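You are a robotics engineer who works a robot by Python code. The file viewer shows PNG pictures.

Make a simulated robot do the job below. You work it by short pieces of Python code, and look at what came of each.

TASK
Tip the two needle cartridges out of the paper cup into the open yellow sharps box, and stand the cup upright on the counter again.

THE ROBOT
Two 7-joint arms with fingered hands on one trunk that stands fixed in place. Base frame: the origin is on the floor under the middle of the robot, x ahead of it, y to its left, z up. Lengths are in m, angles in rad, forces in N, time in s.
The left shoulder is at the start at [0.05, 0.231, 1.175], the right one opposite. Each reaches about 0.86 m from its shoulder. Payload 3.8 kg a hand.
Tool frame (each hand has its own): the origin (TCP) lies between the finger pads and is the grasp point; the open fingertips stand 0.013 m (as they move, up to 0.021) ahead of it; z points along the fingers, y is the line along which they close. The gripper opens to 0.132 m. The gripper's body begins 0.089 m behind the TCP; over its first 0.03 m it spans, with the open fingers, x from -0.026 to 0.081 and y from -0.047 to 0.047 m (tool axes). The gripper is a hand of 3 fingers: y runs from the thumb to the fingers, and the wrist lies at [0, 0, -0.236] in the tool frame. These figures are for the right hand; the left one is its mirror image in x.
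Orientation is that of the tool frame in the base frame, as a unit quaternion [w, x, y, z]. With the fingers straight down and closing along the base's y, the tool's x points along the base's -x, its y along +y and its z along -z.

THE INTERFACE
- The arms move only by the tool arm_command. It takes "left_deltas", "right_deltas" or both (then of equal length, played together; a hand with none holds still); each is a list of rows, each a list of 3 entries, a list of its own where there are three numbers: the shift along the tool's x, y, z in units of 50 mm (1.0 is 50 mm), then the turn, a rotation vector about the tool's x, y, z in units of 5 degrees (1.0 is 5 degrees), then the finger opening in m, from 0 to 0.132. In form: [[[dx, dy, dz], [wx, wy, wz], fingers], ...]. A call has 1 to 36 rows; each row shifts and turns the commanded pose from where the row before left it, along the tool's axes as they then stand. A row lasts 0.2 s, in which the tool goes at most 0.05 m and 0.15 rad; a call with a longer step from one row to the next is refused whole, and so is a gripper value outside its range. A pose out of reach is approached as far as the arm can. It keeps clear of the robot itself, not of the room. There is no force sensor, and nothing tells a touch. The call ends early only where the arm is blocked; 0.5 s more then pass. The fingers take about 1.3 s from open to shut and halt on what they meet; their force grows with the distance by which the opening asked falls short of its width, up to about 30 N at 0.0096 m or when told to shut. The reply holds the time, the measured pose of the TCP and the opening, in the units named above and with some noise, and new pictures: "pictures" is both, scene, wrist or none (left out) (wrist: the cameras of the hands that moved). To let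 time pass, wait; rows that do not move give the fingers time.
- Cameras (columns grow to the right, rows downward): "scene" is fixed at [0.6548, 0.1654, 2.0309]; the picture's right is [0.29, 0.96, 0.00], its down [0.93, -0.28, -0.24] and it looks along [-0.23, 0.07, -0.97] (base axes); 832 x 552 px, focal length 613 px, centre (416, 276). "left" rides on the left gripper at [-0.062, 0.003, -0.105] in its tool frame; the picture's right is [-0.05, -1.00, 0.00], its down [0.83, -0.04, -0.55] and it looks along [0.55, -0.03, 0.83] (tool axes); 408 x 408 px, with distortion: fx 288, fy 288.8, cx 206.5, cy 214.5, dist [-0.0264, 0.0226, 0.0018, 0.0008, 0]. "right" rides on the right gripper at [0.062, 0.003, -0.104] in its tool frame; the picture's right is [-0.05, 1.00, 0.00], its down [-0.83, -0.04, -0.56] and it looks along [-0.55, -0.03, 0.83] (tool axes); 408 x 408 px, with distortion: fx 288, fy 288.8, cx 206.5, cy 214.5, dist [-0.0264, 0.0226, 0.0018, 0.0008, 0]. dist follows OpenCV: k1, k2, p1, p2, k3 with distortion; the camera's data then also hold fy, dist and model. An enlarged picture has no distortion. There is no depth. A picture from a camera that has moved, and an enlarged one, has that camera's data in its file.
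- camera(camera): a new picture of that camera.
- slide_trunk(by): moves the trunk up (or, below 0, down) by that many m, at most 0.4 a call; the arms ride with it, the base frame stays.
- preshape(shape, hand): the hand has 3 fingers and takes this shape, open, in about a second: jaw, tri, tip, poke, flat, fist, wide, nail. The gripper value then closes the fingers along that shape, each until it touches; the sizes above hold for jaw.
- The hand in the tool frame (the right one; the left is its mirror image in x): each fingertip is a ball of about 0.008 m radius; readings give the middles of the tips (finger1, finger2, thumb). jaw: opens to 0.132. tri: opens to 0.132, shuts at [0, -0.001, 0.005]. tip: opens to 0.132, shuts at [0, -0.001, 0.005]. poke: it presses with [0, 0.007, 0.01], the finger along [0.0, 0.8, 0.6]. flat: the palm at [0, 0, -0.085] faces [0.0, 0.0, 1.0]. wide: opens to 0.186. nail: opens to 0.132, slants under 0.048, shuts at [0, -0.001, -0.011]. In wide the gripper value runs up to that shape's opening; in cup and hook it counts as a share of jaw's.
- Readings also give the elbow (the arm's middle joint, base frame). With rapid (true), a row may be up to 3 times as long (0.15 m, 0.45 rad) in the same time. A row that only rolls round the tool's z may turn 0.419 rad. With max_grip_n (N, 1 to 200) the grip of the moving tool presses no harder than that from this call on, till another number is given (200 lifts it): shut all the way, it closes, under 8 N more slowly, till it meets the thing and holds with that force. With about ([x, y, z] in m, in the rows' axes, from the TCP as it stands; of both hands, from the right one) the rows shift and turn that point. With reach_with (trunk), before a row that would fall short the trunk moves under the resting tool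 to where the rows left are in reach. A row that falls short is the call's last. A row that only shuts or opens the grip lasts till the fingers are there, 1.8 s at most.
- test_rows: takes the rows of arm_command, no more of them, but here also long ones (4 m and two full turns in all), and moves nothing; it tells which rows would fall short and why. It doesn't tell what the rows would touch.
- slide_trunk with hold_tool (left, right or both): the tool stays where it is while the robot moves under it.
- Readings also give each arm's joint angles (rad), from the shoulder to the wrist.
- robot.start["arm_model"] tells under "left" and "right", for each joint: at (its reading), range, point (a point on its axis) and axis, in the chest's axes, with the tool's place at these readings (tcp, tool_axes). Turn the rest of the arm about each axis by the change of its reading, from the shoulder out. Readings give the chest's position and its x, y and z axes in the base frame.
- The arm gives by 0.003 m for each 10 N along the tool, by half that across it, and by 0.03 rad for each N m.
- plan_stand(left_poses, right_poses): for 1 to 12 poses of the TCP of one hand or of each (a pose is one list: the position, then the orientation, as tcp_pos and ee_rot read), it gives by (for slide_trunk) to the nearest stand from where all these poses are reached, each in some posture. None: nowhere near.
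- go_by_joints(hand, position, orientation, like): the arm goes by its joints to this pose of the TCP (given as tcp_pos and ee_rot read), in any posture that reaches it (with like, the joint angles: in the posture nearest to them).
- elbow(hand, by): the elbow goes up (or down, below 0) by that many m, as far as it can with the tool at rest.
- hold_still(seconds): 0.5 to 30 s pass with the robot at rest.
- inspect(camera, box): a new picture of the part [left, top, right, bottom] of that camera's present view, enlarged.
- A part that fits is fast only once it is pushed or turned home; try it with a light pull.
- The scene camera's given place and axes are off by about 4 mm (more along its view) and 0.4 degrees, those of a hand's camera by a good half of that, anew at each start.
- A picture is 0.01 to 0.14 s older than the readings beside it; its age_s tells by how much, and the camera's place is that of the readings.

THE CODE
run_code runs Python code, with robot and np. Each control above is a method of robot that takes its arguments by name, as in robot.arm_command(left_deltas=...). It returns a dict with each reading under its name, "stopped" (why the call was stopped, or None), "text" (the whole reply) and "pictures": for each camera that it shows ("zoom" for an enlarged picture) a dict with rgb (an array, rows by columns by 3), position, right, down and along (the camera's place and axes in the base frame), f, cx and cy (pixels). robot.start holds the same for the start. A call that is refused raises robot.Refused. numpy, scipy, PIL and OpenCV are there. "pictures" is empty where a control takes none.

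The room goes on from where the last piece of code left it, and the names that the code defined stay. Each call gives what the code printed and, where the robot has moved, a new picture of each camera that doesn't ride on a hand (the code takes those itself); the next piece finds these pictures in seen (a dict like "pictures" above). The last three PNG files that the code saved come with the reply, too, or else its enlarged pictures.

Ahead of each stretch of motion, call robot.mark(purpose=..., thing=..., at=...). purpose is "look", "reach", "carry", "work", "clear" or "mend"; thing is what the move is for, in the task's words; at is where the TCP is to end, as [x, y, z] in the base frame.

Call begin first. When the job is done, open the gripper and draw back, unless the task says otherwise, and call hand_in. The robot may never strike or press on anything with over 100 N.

Request:
begin()

```text
The code runs in /workdir/runs/start0.
time_s: 0.0
left_tcp_pos: [0.3349, 0.3795, 1.3476]
left_ee_rot: [0.0, 0.0, 1.0, 0.0]
left_finger_gap: 0.132
left_shape: jaw
left_fingertips: [[-0.0125, 0.0743, 0.0047], [0.0125, 0.0736, 0.005], [-0.0003, -0.075, 0.0045]]
left_joint angles: [2.887, 0.236, 1.71, 1.349, -2.478, -2.011, 0.391]
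left_elbow: [0.2226, 0.1476, 1.4347]
right_tcp_pos: [0.3046, 0.0077, 1.3478]
right_ee_rot: [0.0, 0.0, 1.0, 0.002]
right_finger_gap: 0.1317
right_shape: jaw
right_fingertips: [[0.0122, 0.0741, 0.0051], [-0.0121, 0.0737, 0.0047], [-0.0001, -0.0753, 0.0033]]
right_joint angles: [2.782, 0.71, -1.34, 1.241, 2.457, -2.011, -0.182]
right_elbow: [0.2395, -0.2446, 1.4391]
trunk travel left (down, up): [-0.441, 0.041]
chest position: [0.0139, -0.0, 1.1454]
chest axes: [[0.9559, 0.0004, -0.2938], [-0.0004, 1.0, 0.0], [0.2938, 0.0001, 0.9559]]
at 0 s; pictures: scene
```

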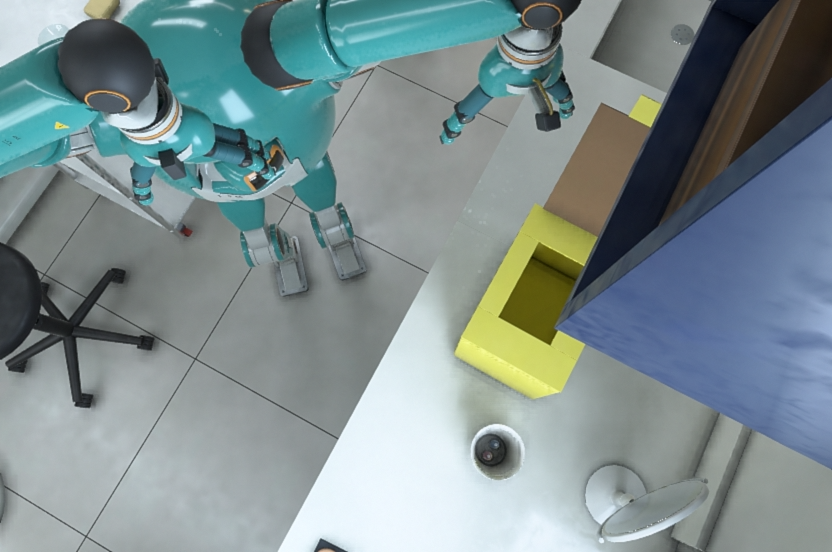

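```python
import numpy as np, json
from PIL import Image
s=robot.start
print(s.keys())
print(s['arm_model'])
p=s['pictures']['scene']; print({k:v for k,v in p.items() if k!='rgb'})
for c in ['left','right']:
    r=robot.camera(camera=c); q=r['pictures'][c]; Image.fromarray(q['rgb']).resize((816,816)).save(c+'.png'); print({k:v for k,v in q.items() if k!='rgb'})
r=robot.inspect(camera='scene',box=[430,380,570,520]); Image.fromarray(r['pictures']['zoom']['rgb']).save('z.png'); print({k:v for k,v in r['pictures']['zoom'].items() if k!='rgb'})
```

```text
dict_keys(['stopped', 'text', 'time_s', 'left_tcp_pos', 'left_ee_rot', 'left_finger_gap', 'left_shape', 'left_fingertips', 'left_joint angles', 'left_elbow', 'right_tcp_pos', 'right_ee_rot', 'right_finger_gap', 'right_shape', 'right_fingertips', 'right_joint angles', 'right_elbow', 'trunk travel left (down, up)', 'chest position', 'chest axes', 'pictures', 'arm_model'])
{'left': {'at': [2.88608, 0.23527, 1.71112, 1.34896, -2.47819, -2.0101, 0.39026], 'range': [[-1.15192, 2.96706], [-0.40143, 2.56563], [-2.56563, 2.56563], [0.03491, 2.51327], [-2.86234, 2.86234], [-2.00713, 2.00713], [-3.00197, 3.00197]], 'point': [[0.02, 0.1739, 0.0], [0.0252, 0.231, 0.0383], [0.0495, 0.1975, 0.1257], [0.1109, 0.1468, 0.339], [0.1366, 0.2104, 0.4114], [0.1777, 0.3798, 0.5142], [0.1939, 0.3798, 0.4617]], 'axis': [[0.0, -0.9553, -0.2955], [-0.9675, -0.0747, 0.2414], [-0.2522, 0.3471, -0.9033], [-0.9557, 0.0569, 0.2886], [-0.2033, -0.8368, -0.5083], [0.884, -0.3801, 0.2722], [-0.2946, -0.0007, 0.9556]], 'slides': [False, False, False, False, False, False, False], 'tcp': [0.2473, 0.3799, 0.2884], 'tool_axes': [[-0.9556, -0.0003, -0.2946], [-0.0005, 1.0, 0.0006], [0.2946, 0.0007, -0.9556]]}, 'right': {'at': [2.7824, 0.71, -1.33989, 1.24041, 2.45812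, -2.0101, -0.18117], 'range': [[-1.15192, 2.96706], [-0.40143, 2.56563], [-2.56563, 2.56563], [0.03491, 2.51327], [-2.86234, 2.86234], [-2.00713, 2.00713], [-3.00197, 3.00197]], 'point': [[0.02, -0.1739, 0.0], [0.0272, -0.2312, 0.0377], [0.0583, -0.2435, 0.1285], [0.1288, -0.2431, 0.3449], [0.1415, -0.1714, 0.413], [0.1477, 0.0087, 0.5052], [0.1639, 0.0087, 0.4527]], 'axis': [[0.0, -0.9553, 0.2955], [0.9362, -0.1039, -0.3357], [0.3223, -0.127, 0.9381], [-0.9434, -0.1247, 0.3073], [0.0308, 0.8896, 0.4557], [0.94, -0.1807, 0.2892], [0.2943, 0.0014, -0.9557]], 'slides': [False, False, False, False, False, False, False], 'tcp': [0.2173, 0.009, 0.2793], 'tool_axes': [[-0.9557, 0.0006, -0.2943], [0.0002, 1.0, 0.0015], [0.2943, 0.0014, -0.9557]]}}
{'position': array([0.6548, 0.1654, 2.0309]), 'right': array([0.2906, 0.9568, 0.    ]), 'down': array([ 0.9277, -0.2818, -0.245 ]), 'along': array([-0.2344,  0.0712, -0.9695]), 'f': 613.4, 'cx': 416.0, 'cy': 276.0, 'age_s': 0.033}
{'position': array([0.3981, 0.3831, 1.4529]), 'right': array([ 0.0528, -0.9986, -0.0013]), 'down': array([-0.8311, -0.0446,  0.5543]), 'along': array([-0.5536, -0.0283, -0.8324]), 'f': 288.0, 'cx': 206.5, 'cy': 214.5, 'fy': 288.8, 'dist': array([-0.0264,  0.0226,  0.0018,  0.0008,  0.    ]), 'model': 'radial', 'age_s': 0.048}
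{'position': array([0.2433, 0.0123, 1.454 ]), 'right': array([0.0525, 0.9986, 0.0029]), 'down': array([ 0.8311, -0.0453,  0.5543]), 'along': array([ 0.5537, -0.0267, -0.8324]), 'f': 288.0, 'cx': 206.5, 'cy': 214.5, 'fy': 288.8, 'dist': array([-0.0264,  0.0226,  0.0018,  0.0008,  0.    ]), 'model': 'radial', 'age_s': 0.045}
{'position': array([0.6548, 0.1654, 2.0309]), 'right': array([0.2906, 0.9568, 0.    ]), 'down': array([ 0.9277, -0.2818, -0.245 ]), 'along': array([-0.2344,  0.0712, -0.9695]), 'f': 2418.4, 'cx': 84.8, 'cy': -410.1, 'age_s': 0.033}
at 0 s; pictures: left.png, right.png, z.png
```

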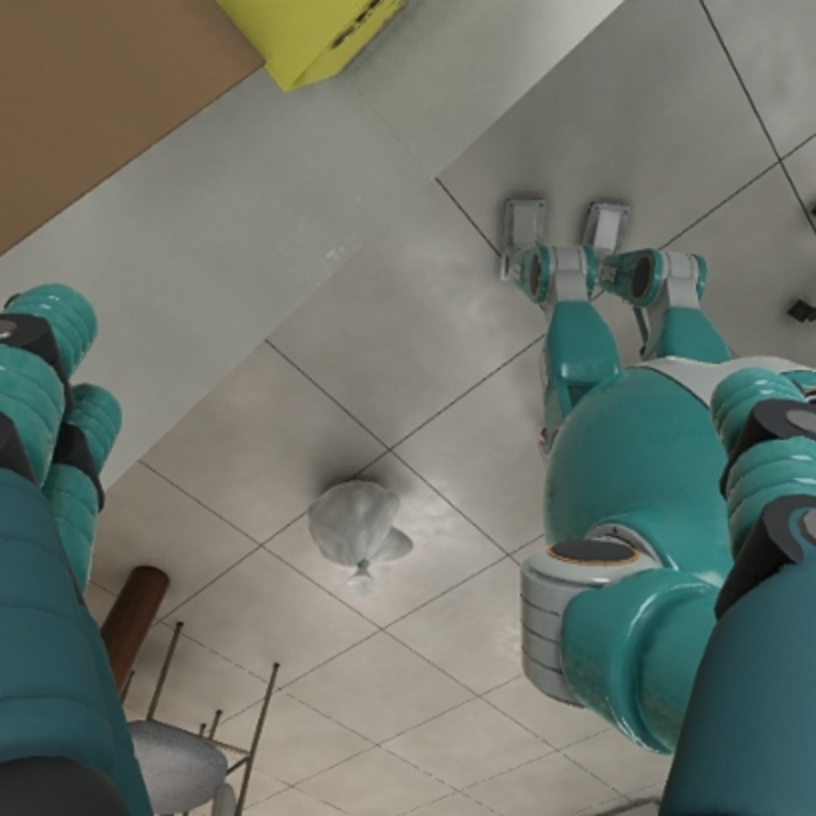

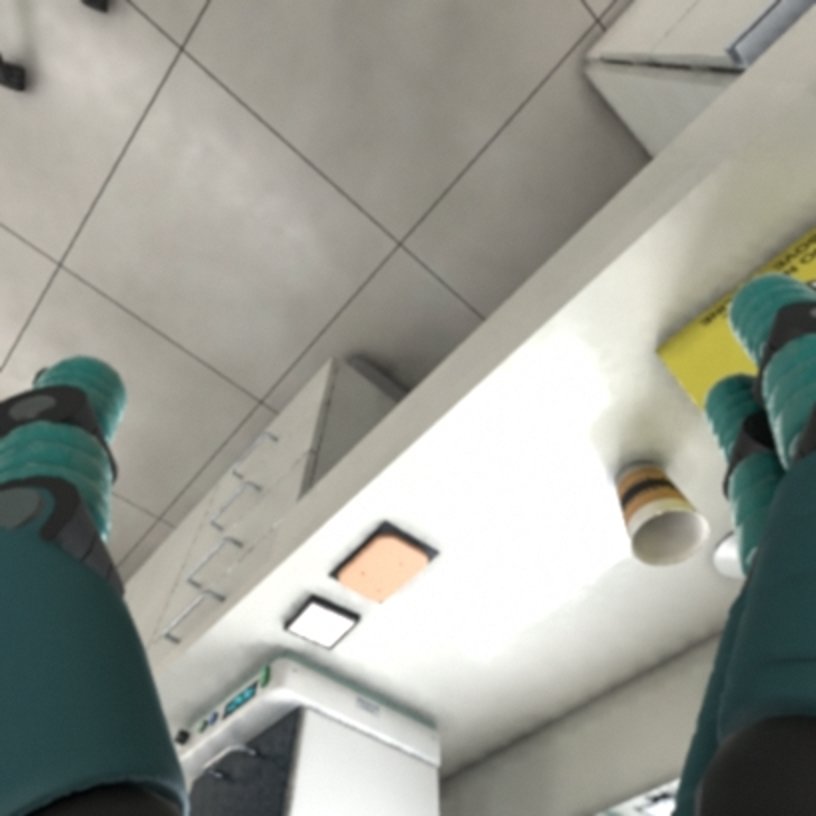

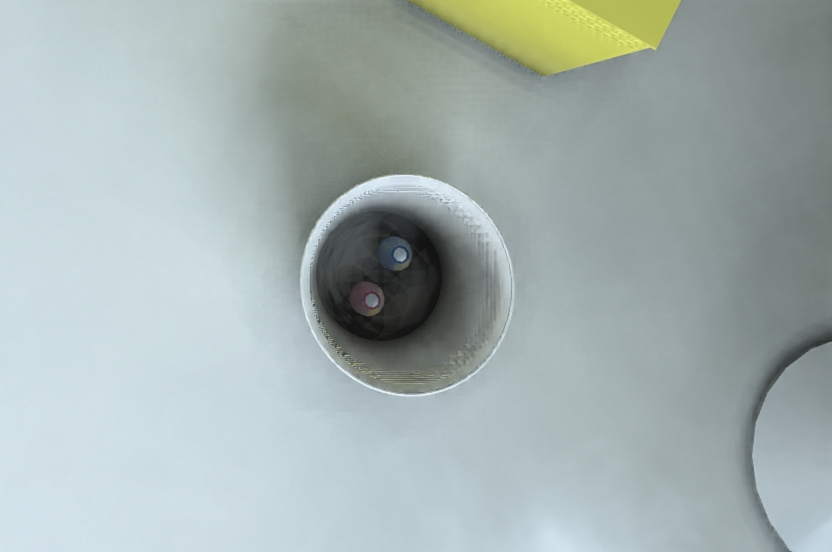

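```python
def zoom(cam,box,name):
    r=robot.inspect(camera=cam,box=box); q=r['pictures']['zoom']; Image.fromarray(q['rgb']).save(name+'.png'); print(name,q['rgb'].shape,{k:v for k,v in q.items() if k!='rgb'}); return q
zc=r['pictures']['zoom']
zb=zoom('scene',[420,180,660,420],'zb')
zr=zoom('right',[280,160,408,300],'zr')
zl=zoom('left',[80,0,230,110],'zl')
```

```text
zb (552, 832, 3) {'position': array([0.6548, 0.1654, 2.0309]), 'right': array([0.2906, 0.9568, 0.    ]), 'down': array([ 0.9277, -0.2818, -0.245 ]), 'along': array([-0.2344,  0.0712, -0.9695]), 'f': 1410.7, 'cx': 130.8, 'cy': 220.8, 'age_s': 0.033}
zr (408, 408, 3) {'position': array([0.2433, 0.0123, 1.454 ]), 'right': array([0.0525, 0.9986, 0.0029]), 'down': array([ 0.8311, -0.0453,  0.5543]), 'along': array([ 0.5537, -0.0267, -0.8324]), 'f': 836.2, 'cx': -197.3, 'cy': 159.8, 'age_s': 0.045}
zl (408, 408, 3) {'position': array([0.3981, 0.3831, 1.4529]), 'right': array([ 0.0528, -0.9986, -0.0013]), 'down': array([-0.8311, -0.0446,  0.5543]), 'along': array([-0.5536, -0.0283, -0.8324]), 'f': 775.0, 'cx': 344.3, 'cy': 583.4, 'age_s': 0.048}
at 0 s; pictures: zb.png, zr.png, zl.png
```

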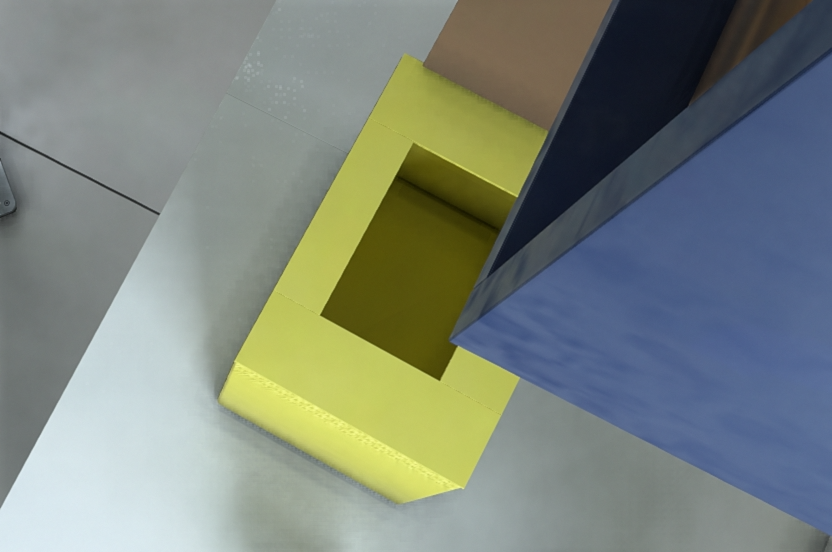

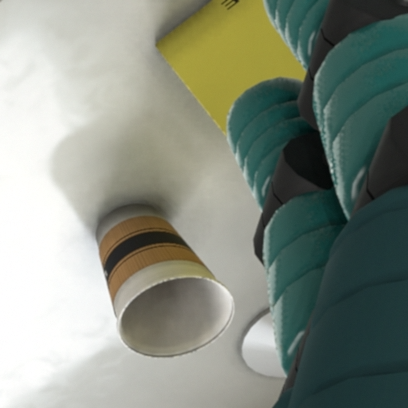

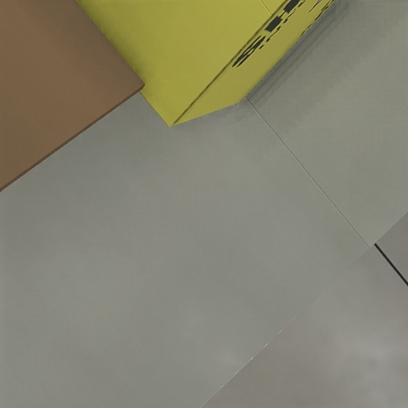

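```python
def ray(q,u,v):
    d=q['along']+q['right']*(u-q['cx'])/q['f']+q['down']*(v-q['cy'])/q.get('fy',q['f']); return np.array(q['position']),d/np.linalg.norm(d)
def tri(*rs):
    A=np.zeros((3,3));b=np.zeros(3)
    for o,d in rs:
        M=np.eye(3)-np.outer(d,d);A+=M;b+=M@o
    x=np.linalg.solve(A,b)
    return x.round(4),[round(float(np.linalg.norm(np.cross(x-o,d))),4) for o,d in rs]
def onz(q,u,v,z):
    o,d=ray(q,u,v);return (o+d*(z-o[2])/d[2]).round(4)
def proj(q,P):
    w=np.array(P)-q['position'];z=w@q['along'];return np.array([q['cx']+q['f']*(w@q['right'])/z,q['cy']+q.get('fy',q['f'])*(w@q['down'])/z])
print('cup rim',tri(ray(zc,407,285),ray(zr,176,316)))
print('box top corner far',tri(ray(zb,405,54),ray(zl,171,126)))
print('brown corner',tri(ray(zb,423,65),ray(zl,144,86)))
print('box bottom near',tri(ray(zb,219,399),ray(zr,156,42)))
print('seam at edge',tri(ray(zb,226,93),ray(zl,370,246)))
```

```text
cup rim (array([0.7273, 0.2845, 0.9729]), [0.0007, 0.0007])
box top corner far (array([0.3767, 0.4464, 1.1213]), [0.0, 0.0])
brown corner (array([0.3887, 0.4545, 1.1244]), [0.0001, 0.0001])
box bottom near (array([0.5403, 0.2749, 0.8637]), [0.0021, 0.0021])
seam at edge (array([0.2974, 0.3602, 0.8927]), [0.0019, 0.0019])
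at 0 s; pictures: none, as the robot has not moved
```

```python
print('bottom corner left cam',)
for z in [1.11,1.12,1.13]:
    print(z,[onz(zb,*uv,z) for uv in [(405,54),(235,361),(463,489)]])
    print('  hole',[onz(zb,*uv,z) for uv in [(413,143),(320,315),(441,380)]])
for z in [0.86,0.87,0.88,0.89]:
    print(z,[onz(zb,*uv,z) for uv in [(219,399),(402,503)]],onz(zl,247,99,z),onz(zr,156,42,z),'edge',onz(zb,226,93,z),onz(zl,370,246,z),onz(zb,0,510,z))
sc=s['pictures']['scene']
for z in [1.3,1.4,1.5,1.6]:
    print(z,onz(zb,450,341,z),onz(zb,832,535,z),onz(zb,612,0,z))
print('cup rim radius', np.linalg.norm(onz(zc,300,285,.973)-onz(zc,514,285,.973))/2)
for z in [.86,.87,.88,.89]: print(onz(zc,379,274,z),np.linalg.norm(onz(zc,317,274,z)-onz(zc,441,274,z))/2, onz(zr,131,228,z))
z1=zoom('scene',[500,0,832,360],'z1')
z2=zoom('scene',[540,380,832,552],'z2')
z3=zoom('right',[280,200,380,300],'z3')
```

```text
bottom corner left cam
1.11 [array([0.3732, 0.4498, 1.11  ]), array([0.5429, 0.2709, 1.11  ]), array([0.6642, 0.3856, 1.11  ])]
  hole [array([0.4357, 0.4333, 1.11  ]), array([0.5301, 0.3342, 1.11  ]), array([0.594 , 0.3961, 1.11  ])]
1.12 [array([0.3763, 0.4467, 1.12  ]), array([0.5441, 0.2698, 1.12  ]), array([0.6641, 0.3832, 1.12  ])]
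  hole [array([0.4381, 0.4304, 1.12  ]), array([0.5315, 0.3324, 1.12  ]), array([0.5947, 0.3936, 1.12  ])]
1.13 [array([0.3793, 0.4437, 1.13  ]), array([0.5454, 0.2686, 1.13  ]), array([0.664 , 0.3808, 1.13  ])]
  hole [array([0.4405, 0.4275, 1.13  ]), array([0.5328, 0.3305, 1.13  ]), array([0.5953, 0.3911, 1.13  ])]
0.86 [array([0.5389, 0.2771, 0.86  ]), array([0.6629, 0.3939, 0.86  ])] [0.3776 0.446  0.86  ] [0.543  0.2747 0.86  ] edge [0.2854 0.3648 0.86  ] [0.2932 0.3599 0.86  ] [0.5731 0.079  0.86  ]
0.87 [array([0.5399, 0.2761, 0.87  ]), array([0.6628, 0.392 , 0.87  ])] [0.3779 0.4449 0.87  ] [0.538  0.2702 0.87  ] edge [0.2886 0.3631 0.87  ] [0.2949 0.3603 0.87  ] [0.5738 0.0797 0.87  ]
0.88 [array([0.5409, 0.2752, 0.88  ]), array([0.6628, 0.39  , 0.88  ])] [0.3783 0.4438 0.88  ] [0.5329 0.2658 0.88  ] edge [0.2917 0.3614 0.88  ] [0.2967 0.3607 0.88  ] [0.5745 0.0804 0.88  ]
0.89 [array([0.5419, 0.2742, 0.89  ]), array([0.6627, 0.3881, 0.89  ])] [0.3786 0.4428 0.89  ] [0.5279 0.2614 0.89  ] edge [0.2949 0.3597 0.89  ] [0.2985 0.3611 0.89  ] [0.5752 0.0812 0.89  ]
1.3 [0.5887 0.36   1.3   ] [0.7381 0.5109 1.3   ] [0.4346 0.5121 1.3   ]
1.4 [0.5977 0.3334 1.4   ] [0.7267 0.4636 1.4   ] [0.4648 0.4647 1.4   ]
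1.5 [0.6068 0.3068 1.5   ] [0.7153 0.4163 1.5   ] [0.4949 0.4172 1.5   ]
1.6 [0.6158 0.2801 1.6   ] [0.7039 0.3691 1.6   ] [0.525  0.3698 1.6   ]
cup rim radius 0.04504686448577747
[0.7262 0.287  0.86  ] 0.02884995667241113 [0.7285 0.2856 0.86  ]
[0.7256 0.286  0.87  ] 0.02867738656154008 [0.7203 0.281  0.87  ]
[0.725  0.2849 0.88  ] 0.02842362573634827 [0.7122 0.2764 0.88  ]
[0.7244 0.2839 0.89  ] 0.028169886403746836 [0.704  0.2718 0.89  ]
z1 (552, 832, 3) {'position': array([0.6548, 0.1654, 2.0309]), 'right': array([0.2906, 0.9568, 0.    ]), 'down': array([ 0.9277, -0.2818, -0.245 ]), 'along': array([-0.2344,  0.0712, -0.9695]), 'f': 940.5, 'cx': 194.1, 'cy': 423.2, 'age_s': 0.033}
z2 (552, 832, 3) {'position': array([0.6548, 0.1654, 2.0309]), 'right': array([0.2906, 0.9568, 0.    ]), 'down': array([ 0.9277, -0.2818, -0.245 ]), 'along': array([-0.2344,  0.0712, -0.9695]), 'f': 1747.7, 'cx': -353.3, 'cy': -234.4, 'age_s': 0.033}
z3 (408, 408, 3) {'position': array([0.2433, 0.0123, 1.454 ]), 'right': array([0.0525, 0.9986, 0.0029]), 'down': array([ 0.8311, -0.0453,  0.5543]), 'along': array([ 0.5537, -0.0267, -0.8324]), 'f': 1164.9, 'cx': -297.4, 'cy': 60.9, 'age_s': 0.045}
at 0 s; pictures: z1.png, z2.png, z3.png
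```

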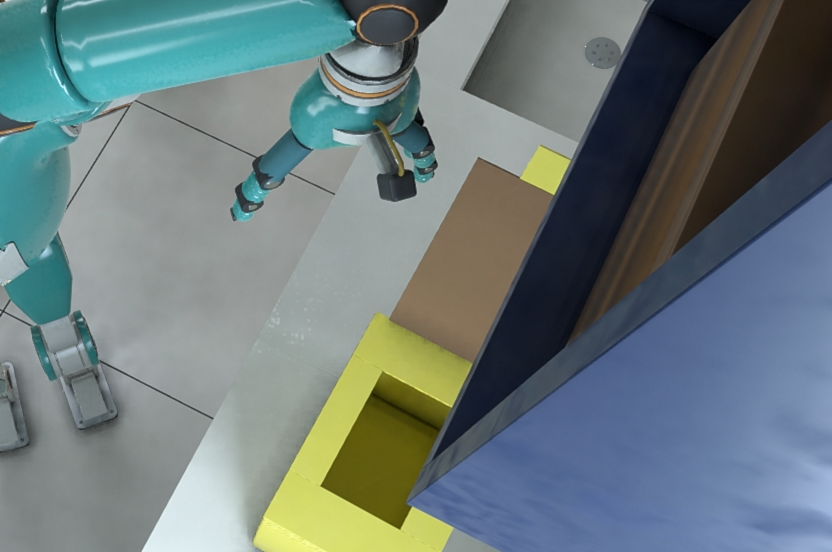

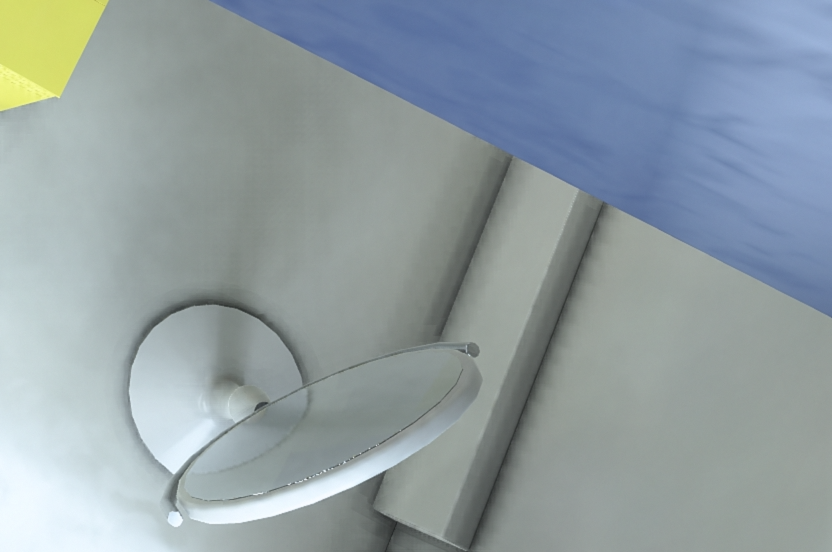

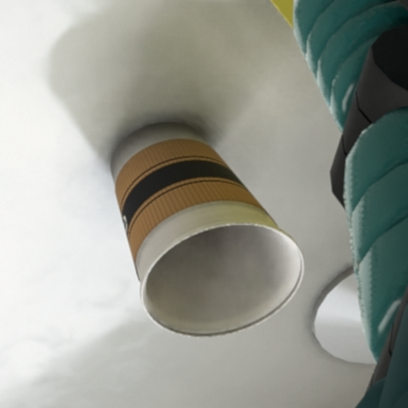

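```python
from scipy.spatial.transform import Rotation as Rot
UP=np.array([0,0,1.])
def q_of(R):
    x,y,z,w=Rot.from_matrix(R).as_quat(); return [float(w),float(x),float(y),float(z)]
def R_of(q): return Rot.from_quat([q[1],q[2],q[3],q[0]]).as_matrix()
def side(yaw,pitch,hand='right'):
    a,p=np.radians([yaw,pitch]); z=np.array([np.cos(a)*np.cos(p),np.sin(a)*np.cos(p),-np.sin(p)])
    x=UP-z*(UP@z); x/=np.linalg.norm(x)
    if hand=='left': x=-x
    return np.c_[x,np.cross(z,x),z]
def rot(ax,deg): return Rot.from_rotvec(np.array(ax)/np.linalg.norm(ax)*np.radians(deg)).as_matrix()
N=np.array([1,1,0])/2**.5; U=np.array([1,-1,0])/2**.5
for hand in ['right','left']:
  for yaw in [30,38,45,55]:
    for pitch in [0,15,25]:
        Rg=side(yaw,pitch,hand)
        g=[0.727,0.285,0.93]+q_of(Rg)
        pr=[0.559,0.368,1.21]+q_of(rot(N,-130)@side(45,pitch,hand))
        try:
            a=robot.plan_stand(**{hand+'_poses':[g]}); b=robot.plan_stand(**{hand+'_poses':[g,pr]})
            print(hand,yaw,pitch,a['text'][:150].replace('\n',' '),'|',b['text'][:150].replace('\n',' '))
        except Exception as e: print(hand,yaw,pitch,e)
```

```text
right 30 0 by: -0.3 | by: None
right 30 15 by: -0.2 | by: None
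right 30 25 by: None | by: None
right 38 0 by: -0.3 | by: None
right 38 15 by: -0.3 | by: None
right 38 25 by: None | by: None
right 45 0 by: -0.3 | by: None
right 45 15 by: -0.3 | by: None
right 45 25 by: None | by: None
right 55 0 by: -0.3 | by: None
right 55 15 by: -0.3 | by: None
right 55 25 by: None | by: None
left 30 0 by: -0.1 | by: -0.1
left 30 15 by: -0.1 | by: -0.1
left 30 25 by: -0.1 | by: -0.1
left 38 0 by: -0.1 | by: -0.1
left 38 15 by: -0.1 | by: -0.1
left 38 25 by: -0.1 | by: -0.1
left 45 0 by: -0.1 | by: -0.1
left 45 15 by: -0.1 | by: -0.1
left 45 25 by: -0.1 | by: -0.1
left 55 0 by: -0.3 | by: -0.2
left 55 15 by: -0.3 | by: -0.3
left 55 25 by: -0.2 | by: -0.2
at 0 s; pictures: scene
```

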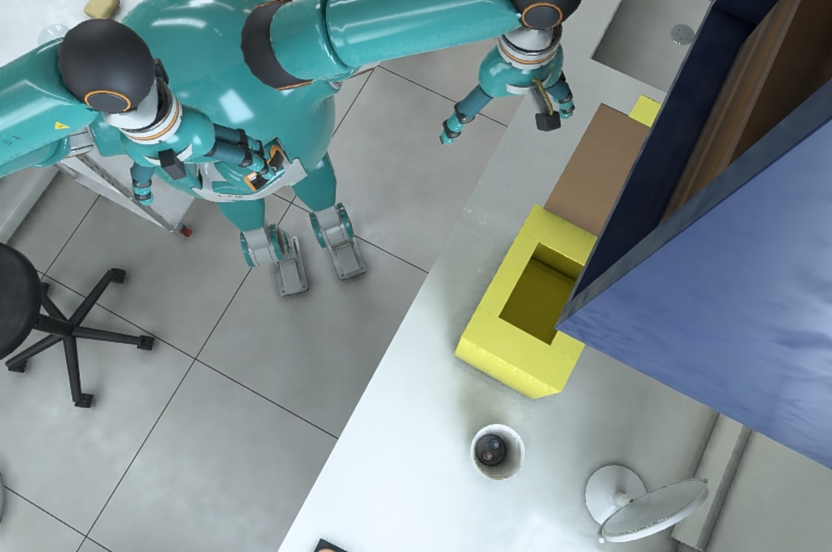

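```python
from scipy.optimize import least_squares
AM=s['arm_model']
def chest(r): return np.array(r['chest position']),np.array(r['chest axes']).T
C0=chest(s)
def fk(hand,q,C=None):
    C=C or C0
    m=AM[hand];R=np.eye(3);t=np.zeros(3);pts=[]
    for i in range(7):
        p=np.array(m['point'][i]);a=np.array(m['axis'][i]);a=a/np.linalg.norm(a)
        pts.append(R@p+t)
        Ri=Rot.from_rotvec(a*(q[i]-m['at'][i])).as_matrix()
        t=R@(p-Ri@p)+t;R=R@Ri
    P=R@np.array(m['tcp'])+t;Rt=R@np.array(m['tool_axes']).T
    return C[0]+C[1]@P,C[1]@Rt,np.array([C[0]+C[1]@p for p in pts])
for h in ['left','right']:
    P,R,pts=fk(h,s[h+'_joint angles']);print(P.round(3),R.round(2),pts.round(3),s[h+'_elbow'])
def ik(hand,P,R,q0,C=None,w=0.01):
    lo,hi=np.array(AM[hand]['range']).T
    def f(q):
        p,r,_=fk(hand,q,C);return np.r_[(p-P)*10,Rot.from_matrix(r@R.T).as_rotvec()*2,w*(q-q0)]
    o=least_squares(f,np.clip(q0,lo+1e-3,hi-1e-3),bounds=(lo,hi));return o.x,np.linalg.norm(o.fun[:6])
def nu(p): p=np.array(p);return np.array([p@N,p@U,p[2]]).round(3)
rng=np.random.default_rng(0)
def allik(hand,P,R,C=None,n=25):
    lo,hi=np.array(AM[hand]['range']).T;out=[]
    for i in range(n):
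        q,e=ik(hand,P,R,rng.uniform(lo,hi),C,w=0.001)
        if e<0.01: out.append(q)
    return sorted(out,key=lambda q:fk(hand,q,C)[2][3][2])
for q in allik('left',np.array([.727,.285,.93]),side(38,15,'left')):
    pts=fk('left',q)[2];print(q.round(2),pts[3].round(3),nu(pts[3]),nu(pts[5]))
```

```text
[0.334 0.38  1.349] [[-1. -0.  0.]
 [-0.  1. -0.]
 [-0. -0. -1.]] [[0.033 0.174 1.14 ]
 [0.049 0.231 1.175]
 [0.098 0.198 1.251]
 [0.219 0.147 1.437]
 [0.265 0.211 1.499]
 [0.334 0.38  1.585]
 [0.334 0.38  1.53 ]] [0.2226, 0.1476, 1.4347]
[0.304 0.009 1.348] [[-1. -0.  0.]
 [-0.  1. -0.]
 [-0. -0. -1.]] [[ 0.033 -0.174  1.14 ]
 [ 0.051 -0.231  1.173]
 [ 0.108 -0.243  1.251]
 [ 0.239 -0.243  1.437]
 [ 0.271 -0.171  1.498]
 [ 0.304  0.009  1.585]
 [ 0.304  0.009  1.53 ]] [0.2395, -0.2446, 1.4391]
[ 0.99  0.04  0.06  1.32 -0.96 -1.08  2.51] [0.268 0.205 0.904] [0.334 0.044 0.904] [0.489 0.285 0.991]
[ 0.99  0.08  0.01  1.32  2.22  1.12 -0.6 ] [0.27  0.217 0.905] [0.344 0.038 0.905] [0.489 0.285 0.991]
[ 1.07 -0.24  0.49  1.32 -1.24 -0.81  2.34] [0.257 0.128 0.919] [0.272 0.092 0.919] [0.489 0.285 0.991]
[ 1.04  0.38 -0.41  1.32  2.54  1.35 -0.35] [0.294 0.293 0.934] [0.415 0.    0.934] [0.489 0.285 0.991]
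[ 1.22 -0.4   0.86  1.33 -1.44 -0.59  2.26] [0.258 0.078 0.952] [0.238 0.127 0.952] [0.489 0.285 0.991]
[ 1.13  0.53 -0.67  1.33 -0.4  -1.44  2.96] [0.311 0.326 0.968] [ 0.451 -0.011  0.968] [0.489 0.285 0.991]
[ 1.16  0.56 -0.73  1.33 -0.35 -1.46  3.  ] [0.315 0.333 0.977] [ 0.458 -0.012  0.977] [0.489 0.285 0.991]
[ 1.16  0.56 -0.73  1.33 -0.35 -1.46  3.  ] [0.315 0.333 0.977] [ 0.458 -0.012  0.977] [0.489 0.285 0.991]
[ 1.2   0.61 -0.83  1.33  2.86  1.48 -0.08] [0.321 0.34  0.992] [ 0.468 -0.014  0.992] [0.489 0.285 0.991]
[ 1.37  0.72 -1.16  1.34 -0.04 -1.51 -3.  ] [0.34  0.354 1.044] [ 0.491 -0.01   1.044] [0.489 0.285 0.991]
[ 1.37  0.72 -1.16  1.34 -0.04 -1.51 -3.  ] [0.34  0.354 1.044] [ 0.491 -0.01   1.044] [0.489 0.285 0.991]
[ 1.39  0.73 -1.2   1.34 -0.01 -1.51 -2.98] [0.343 0.354 1.051] [ 0.493 -0.008  1.051] [0.489 0.285 0.991]
[ 1.99 -0.4   2.28  1.33  2.11 -0.19 -2.07] [0.302 0.026 1.115] [0.232 0.196 1.115] [0.489 0.285 0.991]
[ 1.65  0.76 -1.65  1.34 -2.86  1.48  0.44] [0.362 0.342 1.119] [0.498 0.014 1.119] [0.489 0.285 0.991]
[ 1.65  0.76 -1.65  1.34 -2.86  1.48  0.44] [0.362 0.342 1.119] [0.498 0.014 1.119] [0.489 0.285 0.991]
[ 2.04 -0.36  2.38  1.33 -1.21  0.25  1.18] [0.308 0.03  1.129] [0.239 0.197 1.129] [0.489 0.285 0.991]
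[ 1.82  0.72 -1.95  1.34 -2.68  1.41  0.6 ] [0.372 0.319 1.159] [0.489 0.037 1.159] [0.489 0.285 0.991]
at 0 s; pictures: none, as the robot has not moved
```

```python
qr=robot.camera(camera='right')['pictures']['right']
ZC=0.863
print('wall/counter from right',nu(onz(qr,220,390,ZC)),nu(onz(qr,360,317,ZC)))
print('scene lines on counter',[nu(onz(z2,*uv,ZC)) for uv in [(510,158),(440,340),(375,505),(388,545),(603,205),(470,548)]])
for uv in [(557,329),(832,468)]:
    for z in [1.2,1.25,1.3,1.35,1.4,1.45,1.5,1.6]: print(uv,nu(onz(sc,*uv,z)))
z4=zoom('scene',[640,0,832,200],'z4')
z5=zoom('right',[150,300,408,408],'z5')
z6=zoom('scene',[660,400,832,552],'z6')
```

```text
wall/counter from right [1.07  1.065 0.863] [1.081 0.418 0.863]
scene lines on counter [array([1.062, 0.053, 0.863]), array([1.064, 0.181, 0.863]), array([1.065, 0.291, 0.863]), array([1.081, 0.309, 0.863]), array([1.126, 0.053, 0.863]), array([1.126, 0.286, 0.863])]
(557, 329) [0.686 0.136 1.2  ]
(557, 329) [0.68  0.149 1.25 ]
(557, 329) [0.674 0.161 1.3  ]
(557, 329) [0.667 0.174 1.35 ]
(557, 329) [0.661 0.187 1.4  ]
(557, 329) [0.654 0.199 1.45 ]
(557, 329) [0.648 0.212 1.5  ]
(557, 329) [0.635 0.237 1.6  ]
(832, 468) [1.077 0.133 1.2  ]
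(832, 468) [1.047 0.146 1.25 ]
(832, 468) [1.017 0.159 1.3  ]
(832, 468) [0.987 0.172 1.35 ]
(832, 468) [0.957 0.184 1.4  ]
(832, 468) [0.927 0.197 1.45 ]
(832, 468) [0.898 0.21  1.5  ]
(832, 468) [0.838 0.236 1.6  ]
z4 (552, 832, 3) {'position': array([0.6548, 0.1654, 2.0309]), 'right': array([0.2906, 0.9568, 0.    ]), 'down': array([ 0.9277, -0.2818, -0.245 ]), 'along': array([-0.2344,  0.0712, -0.9695]), 'f': 1692.9, 'cx': -316.2, 'cy': 761.8, 'age_s': 0.033}
z5 (408, 408, 3) {'position': array([0.2433, 0.0123, 1.454 ]), 'right': array([0.0525, 0.9986, 0.0029]), 'down': array([ 0.8311, -0.0453,  0.5543]), 'along': array([ 0.5537, -0.0267, -0.8324]), 'f': 453.1, 'cx': 89.5, 'cy': 66.8, 'age_s': 0.045}
z6 (552, 832, 3) {'position': array([0.6548, 0.1654, 2.0309]), 'right': array([0.2906, 0.9568, 0.    ]), 'down': array([ 0.9277, -0.2818, -0.245 ]), 'along': array([-0.2344,  0.0712, -0.9695]), 'f': 2227.5, 'cx': -678.7, 'cy': -450.3, 'age_s': 0.033}
at 0 s; pictures: z4.png, z5.png, z6.png
```

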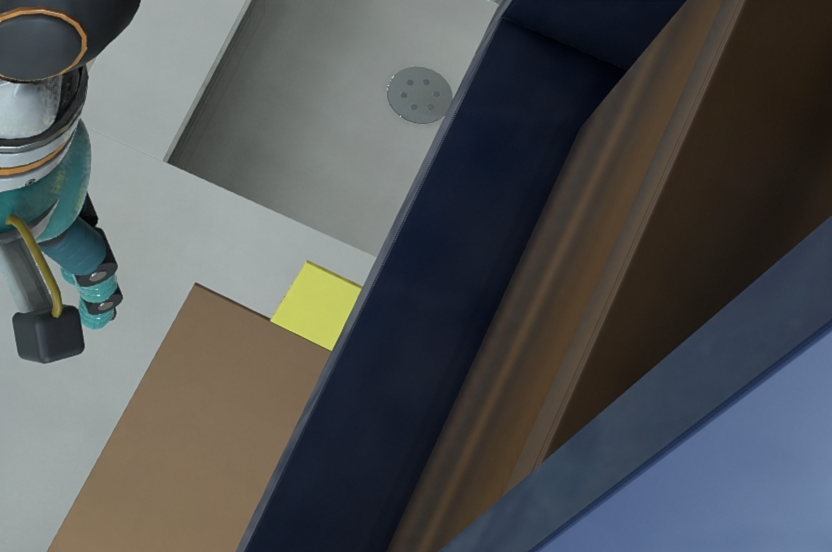

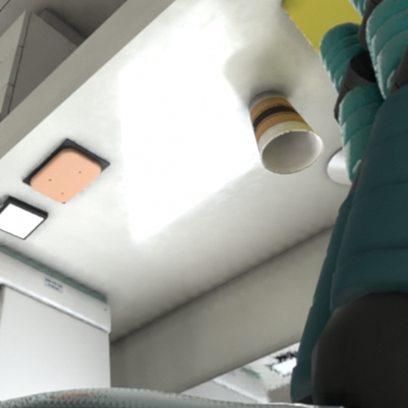

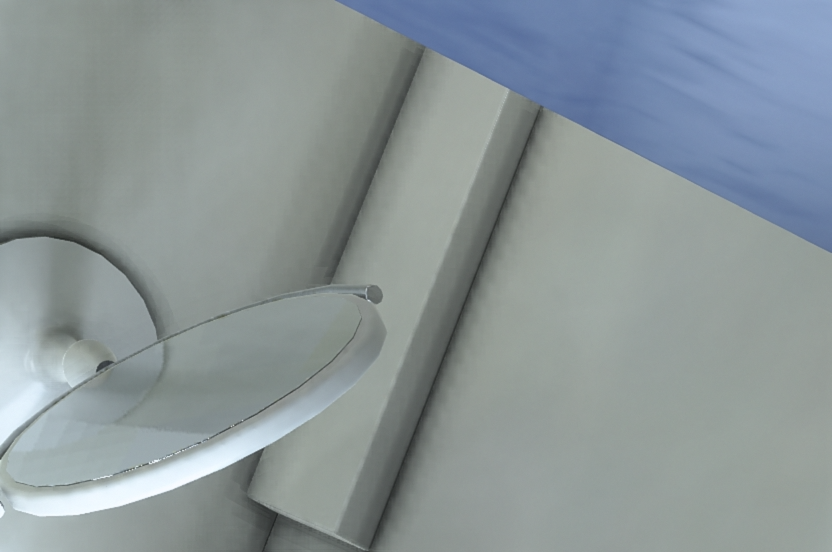

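```python
def W(n,u,z): return N*n+U*u+UP*z
def rows_from(P0,R0,poses):
    rows=[]
    for P,R,g in poses:
        d=R0.T@(np.array(P)-P0)/0.05; w=np.degrees(Rot.from_matrix(R0.T@R).as_rotvec())/5
        rows.append([d.tolist(),w.tolist(),float(g)]);P0,R0=np.array(P),R
    return rows
P0=np.array(s['left_tcp_pos']);R0=R_of(s['left_ee_rot'])
CUP=np.array([.727,.285,0.93])
def seq(opt,yaw=40,pitch=10,pyaw=45):
    Rg=side(yaw,pitch,'left');Rp=side(pyaw,pitch,'left')
    ax=np.array([np.cos(np.radians(pyaw)),np.sin(np.radians(pyaw)),0])
    L=[(np.array([.48,.30,1.28]),side(30,5,'left'),.132),
       (W(.56,.30,1.15),Rg,.12),(CUP-Rg[:,2]*.1,Rg,.12),(CUP,Rg,.12),(CUP+UP*.28,Rg,.12)]
    if opt=='A':
        L+=[(W(.655,.16,1.21),rot(ax,-a)@Rp,.12) for a in (30,65,100,135)]
    else:
        L+=[(W(.655,.0,1.21),rot(ax,a)@Rp,.12) for a in (0,45,90,135)]
    return L
for opt in 'AB':
    r=robot.test_rows(left_deltas=rows_from(P0,R0,seq(opt)));print(opt,r['text']);print({k:v for k,v in r.items() if k not in('text',)})
from scipy.spatial.transform import Slerp
def dense(P0,R0,L,dp=.02,da=.08):
    out=[]
    for k,(P,R,g) in enumerate(L):
        n=int(max(np.linalg.norm(P-P0)/dp,np.linalg.norm(Rot.from_matrix(R0.T@R).as_rotvec())/da))+1
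        sl=Slerp([0,1],Rot.from_matrix([R0,R]))
        for i in range(1,n+1): out.append((P0+(P-P0)*i/n,sl(i/n).as_matrix(),k if i==n else None))
        P0,R0=P,R
    return out
for opt in 'AB':
    q=np.array(s['left_joint angles'])
    for P,R,k in dense(P0,R0,seq(opt)):
        q,e=ik('left',P,R,q,w=0.05)
        if k is not None: print(opt,k,q.round(2),round(e,3),fk('left',q)[2][3].round(3))
```

```text
A left hand would fall short: row 1, 2, 3, 4, 5, 6, 7, 8, 9 (row 1: joint 1, 2 at its end (1 is at the shoulder); short by 0.057 m and 0.489 rad; another posture of the arm reaches the last pose; with reach_with the robot looks for a place from which the rows are in reach)
left fingertips at the last pose, as now bent (base frame): [[0.614, 0.324, 1.151], [0.623, 0.309, 1.167], [0.543, 0.391, 1.264]]
{'stopped': None, 'left hand would fall short': 'row 1, 2, 3, 4, 5, 6, 7, 8, 9 (row 1: joint 1, 2 at its end (1 is at the shoulder); short by 0.057 m and 0.489 rad; another posture of the arm reaches the last pose; with reach_with the robot looks for a place from which the rows are in reach)', 'left fingertips at the last pose, as now bent (base frame)': [[0.614, 0.324, 1.151], [0.623, 0.309, 1.167], [0.543, 0.391, 1.264]], 'pictures': {}}
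B left hand would fall short: row 1, 2, 3, 4, 5, 6, 7, 8, 9 (row 1: joint 1, 2 at its end (1 is at the shoulder); short by 0.057 m and 0.489 rad; another posture of the arm reaches the last pose; with reach_with the robot looks for a place from which the rows are in reach)
left fingertips at the last pose, as now bent (base frame): [[0.511, 0.426, 1.255], [0.497, 0.435, 1.272], [0.429, 0.504, 1.158]]
{'stopped': None, 'left hand would fall short': 'row 1, 2, 3, 4, 5, 6, 7, 8, 9 (row 1: joint 1, 2 at its end (1 is at the shoulder); short by 0.057 m and 0.489 rad; another posture of the arm reaches the last pose; with reach_with the robot looks for a place from which the rows are in reach)', 'left fingertips at the last pose, as now bent (base frame)': [[0.511, 0.426, 1.255], [0.497, 0.435, 1.272], [0.429, 0.504, 1.158]], 'pictures': {}}
A 0 [ 2.97 -0.4   2.28  2.5  -0.48 -0.91 -0.19] 0.479 [ 0.164 -0.026  1.334]
A 1 [ 2.76 -0.4   2.57  1.52 -2.86 -0.5   2.55] 0.756 [ 0.213 -0.023  1.292]
A 2 [ 2.13 -0.4   2.57  1.22 -0.82  0.61  0.76] 0.573 [0.294 0.013 1.144]
A 3 [ 2.05 -0.3   2.53  1.27 -1.32  0.46  1.21] 0.0 [0.317 0.041 1.136]
A 4 [ 2.61 -0.17  2.57  1.41 -0.72  0.26  0.25] 0.002 [0.272 0.034 1.305]
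A 5 [ 2.79 -0.4   2.46  2.12 -0.11 -0.26  0.25] 0.0 [ 0.206 -0.023  1.3  ]
A 6 [ 2.8  -0.36  2.53  2.18  0.2  -0.45  0.54] 0.0 [ 0.21  -0.015  1.311]
A 7 [ 2.76 -0.35  2.57  2.2   0.43 -0.58  0.96] 0.0 [ 0.218 -0.014  1.303]
A 8 [ 2.7  -0.4   2.57  2.18  0.68 -0.61  1.42] 0.0 [ 0.224 -0.021  1.281]
B 0 [ 2.97 -0.4   2.28  2.5  -0.48 -0.91 -0.19] 0.479 [ 0.164 -0.026  1.334]
B 1 [ 2.76 -0.4   2.57  1.52 -2.86 -0.5   2.55] 0.756 [ 0.213 -0.023  1.292]
B 2 [ 2.13 -0.4   2.57  1.22 -0.82  0.61  0.76] 0.573 [0.294 0.013 1.144]
B 3 [ 2.05 -0.3   2.53  1.27 -1.32  0.46  1.21] 0.0 [0.317 0.041 1.136]
B 4 [ 2.61 -0.17  2.57  1.41 -0.72  0.26  0.25] 0.002 [0.272 0.034 1.305]
B 5 [ 2.6  -0.32  2.07  2.45 -0.45 -0.72 -0.04] 0.0 [0.253 0.005 1.288]
B 6 [ 2.56 -0.4   2.11  2.41 -0.35 -0.51 -0.81] 0.001 [ 0.247 -0.011  1.265]
B 7 [ 2.58 -0.4   2.25  2.41  0.21 -0.47 -2.04] 0.001 [ 0.245 -0.013  1.264]
B 8 [ 2.49 -0.4   2.26  2.44  0.42 -0.65 -2.91] 0.0 [ 0.259 -0.008  1.244]
at 0 s; pictures: scene
```

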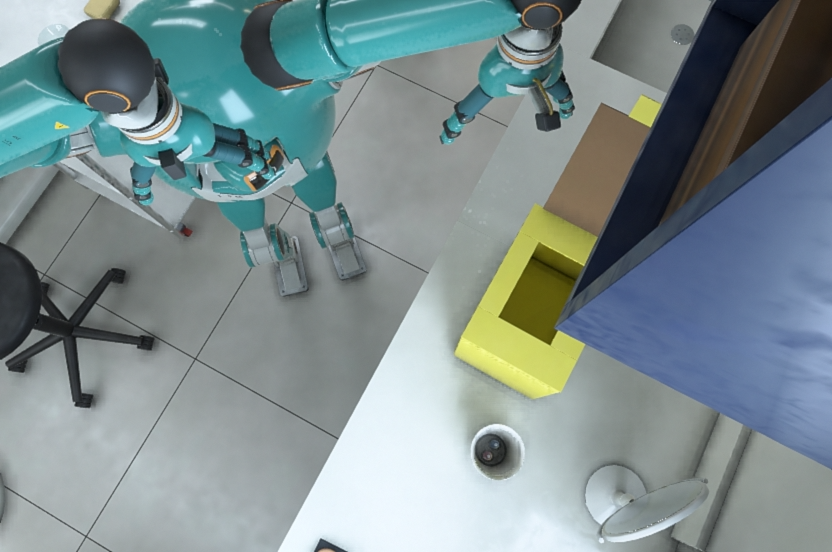

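```python
lo,hi=np.array(AM['left']['range']).T
def ikc(P,R,q0,w=0.05,wl=0.02):
    mid=(lo+hi)/2;hr=(hi-lo)/2
    def f(q):
        p,r,_=fk('left',q);return np.r_[(p-P)*10,Rot.from_matrix(r@R.T).as_rotvec()*2,w*(q-q0),wl*((q-mid)/hr)**5]
    o=least_squares(f,np.clip(q0,lo+1e-3,hi-1e-3),bounds=(lo,hi));return o.x,np.linalg.norm(o.fun[:6])
for opt in 'AB':
    L=seq(opt)
    for q0 in ([0.99,0.04,0.06,1.32,-0.96,-1.08,2.51],[0.99,0.08,0.01,1.32,2.22,1.12,-0.6],[1.39,0.73,-1.2,1.34,-0.01,-1.51,-2.98],[1.82,0.72,-1.95,1.34,-2.68,1.41,0.6]):
        print(opt,q0)
        for LL in (L[4:],L[2::-1]):
            q=ikc(L[3][0],L[3][1],np.array(q0))[0];em=0
            for P,R,k in dense(L[3][0],L[3][1],LL,.03,.12):
                q,e=ikc(P,R,q);em=max(em,e)
                if k is not None: print('  ',k,q.round(2),round(em,3),nu(fk('left',q)[2][3]));em=0
```

```text
A [0.99, 0.04, 0.06, 1.32, -0.96, -1.08, 2.51]
   0 [ 1.44  0.11  0.16  1.4  -0.88 -1.37  2.1 ] 0.0 [0.382 0.118 1.03 ]
   1 [ 1.22 -0.01  0.28  2.11 -0.86 -1.51  2.15] 0.0 [0.345 0.096 0.96 ]
   2 [ 1.2  -0.13  0.38  2.17 -0.8  -1.33  2.64] 0.0 [0.312 0.106 0.95 ]
   3 [ 1.27 -0.4   0.63  2.21 -0.77 -0.97  3.  ] 0.002 [0.237 0.14  0.969]
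   4 [ 1.4  -0.4   0.98  2.26 -0.22 -0.93  3.  ] 0.567 [0.246 0.154 0.994]
   0 [ 0.83 -0.09 -0.11  1.57 -1.17 -1.23  2.53] 0.0 [0.276 0.031 0.872]
   1 [ 1.18 -0.11 -0.13  1.81 -1.1  -1.62  2.08] 0.0 [0.303 0.108 0.948]
   2 [ 1.4  -0.04  0.21  2.43 -0.85 -1.83  1.29] 0.001 [0.34  0.133 1.009]
A [0.99, 0.08, 0.01, 1.32, 2.22, 1.12, -0.6]
   0 [ 1.44  0.12  0.15  1.4   2.27  1.38 -1.04] 0.0 [0.384 0.117 1.03 ]
   1 [ 1.22 -0.02  0.29  2.11  2.28  1.5  -1.  ] 0.0 [0.342 0.098 0.96 ]
   2 [ 1.19 -0.11  0.37  2.17  2.35  1.35 -0.49] 0.0 [0.317 0.101 0.948]
   3 [ 1.11 -0.14  0.37  2.2   2.38  1.19  0.12] 0.0 [0.303 0.091 0.93 ]
   4 [ 1.05 -0.15  0.33  2.17  2.3   1.05  0.83] 0.0 [0.294 0.08  0.915]
   0 [ 0.84 -0.04 -0.16  1.57  2.02  1.29 -0.59] 0.0 [0.29  0.025 0.873]
   1 [ 1.18 -0.1  -0.14  1.81  2.05  1.64 -1.05] 0.0 [0.307 0.106 0.948]
   2 [ 1.4  -0.05  0.21  2.43  2.28  1.82 -1.86] 0.001 [0.337 0.134 1.01 ]
A [1.39, 0.73, -1.2, 1.34, -0.01, -1.51, -2.98]
   0 [ 2.17  0.92 -1.71  1.43  0.6  -1.55 -3.  ] 0.001 [ 0.483 -0.005  1.281]
   1 [ 2.27  1.36 -1.77  2.14  0.59 -1.79 -2.34] 0.0 [ 0.498 -0.144  1.302]
   2 [ 2.19  1.41 -1.73  2.2   0.44 -1.76 -1.75] 0.0 [ 0.503 -0.159  1.287]
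   3 [ 2.08  1.41 -1.67  2.23  0.27 -1.8  -1.15] 0.0 [ 0.51  -0.158  1.269]
   4 [ 1.97  1.36 -1.6   2.2   0.13 -1.9  -0.57] 0.0 [ 0.518 -0.144  1.249]
   0 [ 1.53  0.7  -1.46  1.59  0.07 -1.88 -2.77] 0.0 [0.489 0.018 1.079]
   1 [ 2.22  0.8  -1.76  1.84  0.73 -1.95 -2.65] 0.0 [0.46  0.031 1.291]
   2 [ 2.76  1.45 -1.97  2.46  0.79 -1.81 -2.84] 0.001 [ 0.453 -0.196  1.362]
A [1.82, 0.72, -1.95, 1.34, -2.68, 1.41, 0.6]
   0 [ 2.34  0.88 -2.    1.42 -2.38  1.44  0.27] 0.0 [0.461 0.002 1.319]
   1 [ 2.42  1.33 -1.96  2.13 -2.5   1.74  0.88] 0.001 [ 0.486 -0.141  1.327]
   2 [ 2.34  1.39 -1.91  2.2  -2.66  1.73  1.47] 0.0 [ 0.493 -0.156  1.31 ]
   3 [ 2.28  1.38 -1.92  2.22 -2.81  1.77  2.1 ] 0.001 [ 0.499 -0.153  1.299]
   4 [ 2.33  1.3  -2.05  2.19 -2.86  1.85  2.8 ] 0.001 [ 0.496 -0.13   1.308]
   0 [ 1.96  0.6  -2.09  1.59 -2.54  1.72  0.83] 0.0 [0.461 0.075 1.19 ]
   1 [ 2.46  0.71 -2.07  1.84 -2.19  1.76  0.67] 0.0 [0.417 0.04  1.347]
   2 [ 2.78  1.44 -1.99  2.46 -2.35  1.81  0.31] 0.001 [ 0.451 -0.197  1.365]
B [0.99, 0.04, 0.06, 1.32, -0.96, -1.08, 2.51]
   0 [ 1.44  0.11  0.16  1.4  -0.88 -1.37  2.1 ] 0.0 [0.382 0.118 1.03 ]
   1 [ 1.18  0.18  0.52  2.43 -0.66 -1.74  1.34] 0.001 [0.398 0.052 0.957]
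   2 [ 1.1   0.23  0.38  2.39 -0.79 -1.7   0.72] 0.0 [0.402 0.028 0.941]
   3 [ 0.96  0.31  0.27  2.38 -0.82 -1.62  0.13] 0.0 [ 0.407 -0.017  0.917]
   4 [ 0.81  0.47  0.2   2.42 -0.72 -1.57 -0.45] 0.0 [ 0.421 -0.086  0.905]
   0 [ 0.83 -0.09 -0.11  1.57 -1.17 -1.23  2.53] 0.0 [0.276 0.031 0.872]
   1 [ 1.18 -0.11 -0.13  1.81 -1.1  -1.62  2.08] 0.0 [0.303 0.108 0.948]
   2 [ 1.4  -0.04  0.21  2.43 -0.85 -1.83  1.29] 0.001 [0.34  0.133 1.009]
B [0.99, 0.08, 0.01, 1.32, 2.22, 1.12, -0.6]
   0 [ 1.44  0.12  0.15  1.4   2.27  1.38 -1.04] 0.0 [0.384 0.117 1.03 ]
   1 [ 1.2   0.13  0.55  2.43  2.46  1.7  -1.85] 0.001 [0.388 0.065 0.961]
   2 [ 1.11  0.19  0.4   2.39  2.34  1.67 -2.45] 0.001 [0.395 0.037 0.941]
   3 [ 0.93  0.45  0.21  2.38  2.38  1.73 -2.91] 0.001 [ 0.432 -0.051  0.925]
   4 [ 0.77  1.12 -0.1   2.42  2.74  1.95 -3.  ] 0.001 [ 0.497 -0.217  1.027]
   0 [ 0.84 -0.04 -0.16  1.57  2.02  1.29 -0.59] 0.0 [0.29  0.025 0.873]
   1 [ 1.18 -0.1  -0.14  1.81  2.05  1.64 -1.05] 0.0 [0.307 0.106 0.948]
   2 [ 1.4  -0.05  0.21  2.43  2.28  1.82 -1.86] 0.001 [0.337 0.134 1.01 ]
B [1.39, 0.73, -1.2, 1.34, -0.01, -1.51, -2.98]
   0 [ 2.17  0.92 -1.71  1.43  0.6  -1.55 -3.  ] 0.001 [ 0.483 -0.005  1.281]
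   1 [ 2.54  1.85 -2.02  2.45  0.55 -1.77 -3.  ] 0.003 [ 0.459 -0.296  1.271]
   2 [ 2.78  1.29 -2.57  2.37  0.76 -1.97 -3.  ] 0.577 [ 0.452 -0.158  1.374]
   3 [ 2.7   0.89 -2.57  2.42  1.16 -2.01 -3.  ] 1.489 [ 0.415 -0.035  1.397]
   4 [ 2.58  0.44 -2.57  2.51  1.55 -2.01 -3.  ] 2.369 [0.351 0.091 1.359]
   0 [ 1.53  0.7  -1.46  1.59  0.07 -1.88 -2.77] 0.0 [0.489 0.018 1.079]
   1 [ 2.22  0.8  -1.76  1.84  0.73 -1.95 -2.65] 0.0 [0.46  0.031 1.291]
   2 [ 2.76  1.45 -1.97  2.46  0.79 -1.81 -2.84] 0.001 [ 0.453 -0.196  1.362]
B [1.82, 0.72, -1.95, 1.34, -2.68, 1.41, 0.6]
   0 [ 2.34  0.88 -2.    1.42 -2.38  1.44  0.27] 0.0 [0.461 0.002 1.319]
   1 [ 2.49  1.86 -1.96  2.45 -2.59  1.77  0.13] 0.001 [ 0.459 -0.296  1.269]
   2 [ 2.42  1.73 -1.95  2.41 -2.61  1.93 -0.55] 0.001 [ 0.473 -0.262  1.284]
   3 [ 2.53  1.64 -2.19  2.41 -2.72  2.01 -1.2 ] 0.002 [ 0.476 -0.239  1.3  ]
   4 [ 2.7   1.58 -2.51  2.43 -2.86  1.99 -1.86] 0.004 [ 0.47  -0.232  1.318]
   0 [ 1.96  0.6  -2.09  1.59 -2.54  1.72  0.83] 0.0 [0.461 0.075 1.19 ]
   1 [ 2.46  0.71 -2.07  1.84 -2.19  1.76  0.67] 0.0 [0.417 0.04  1.347]
   2 [ 2.78  1.44 -1.99  2.46 -2.35  1.81  0.31] 0.001 [ 0.451 -0.197  1.365]
at 0 s; pictures: none, as the robot has not moved
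```

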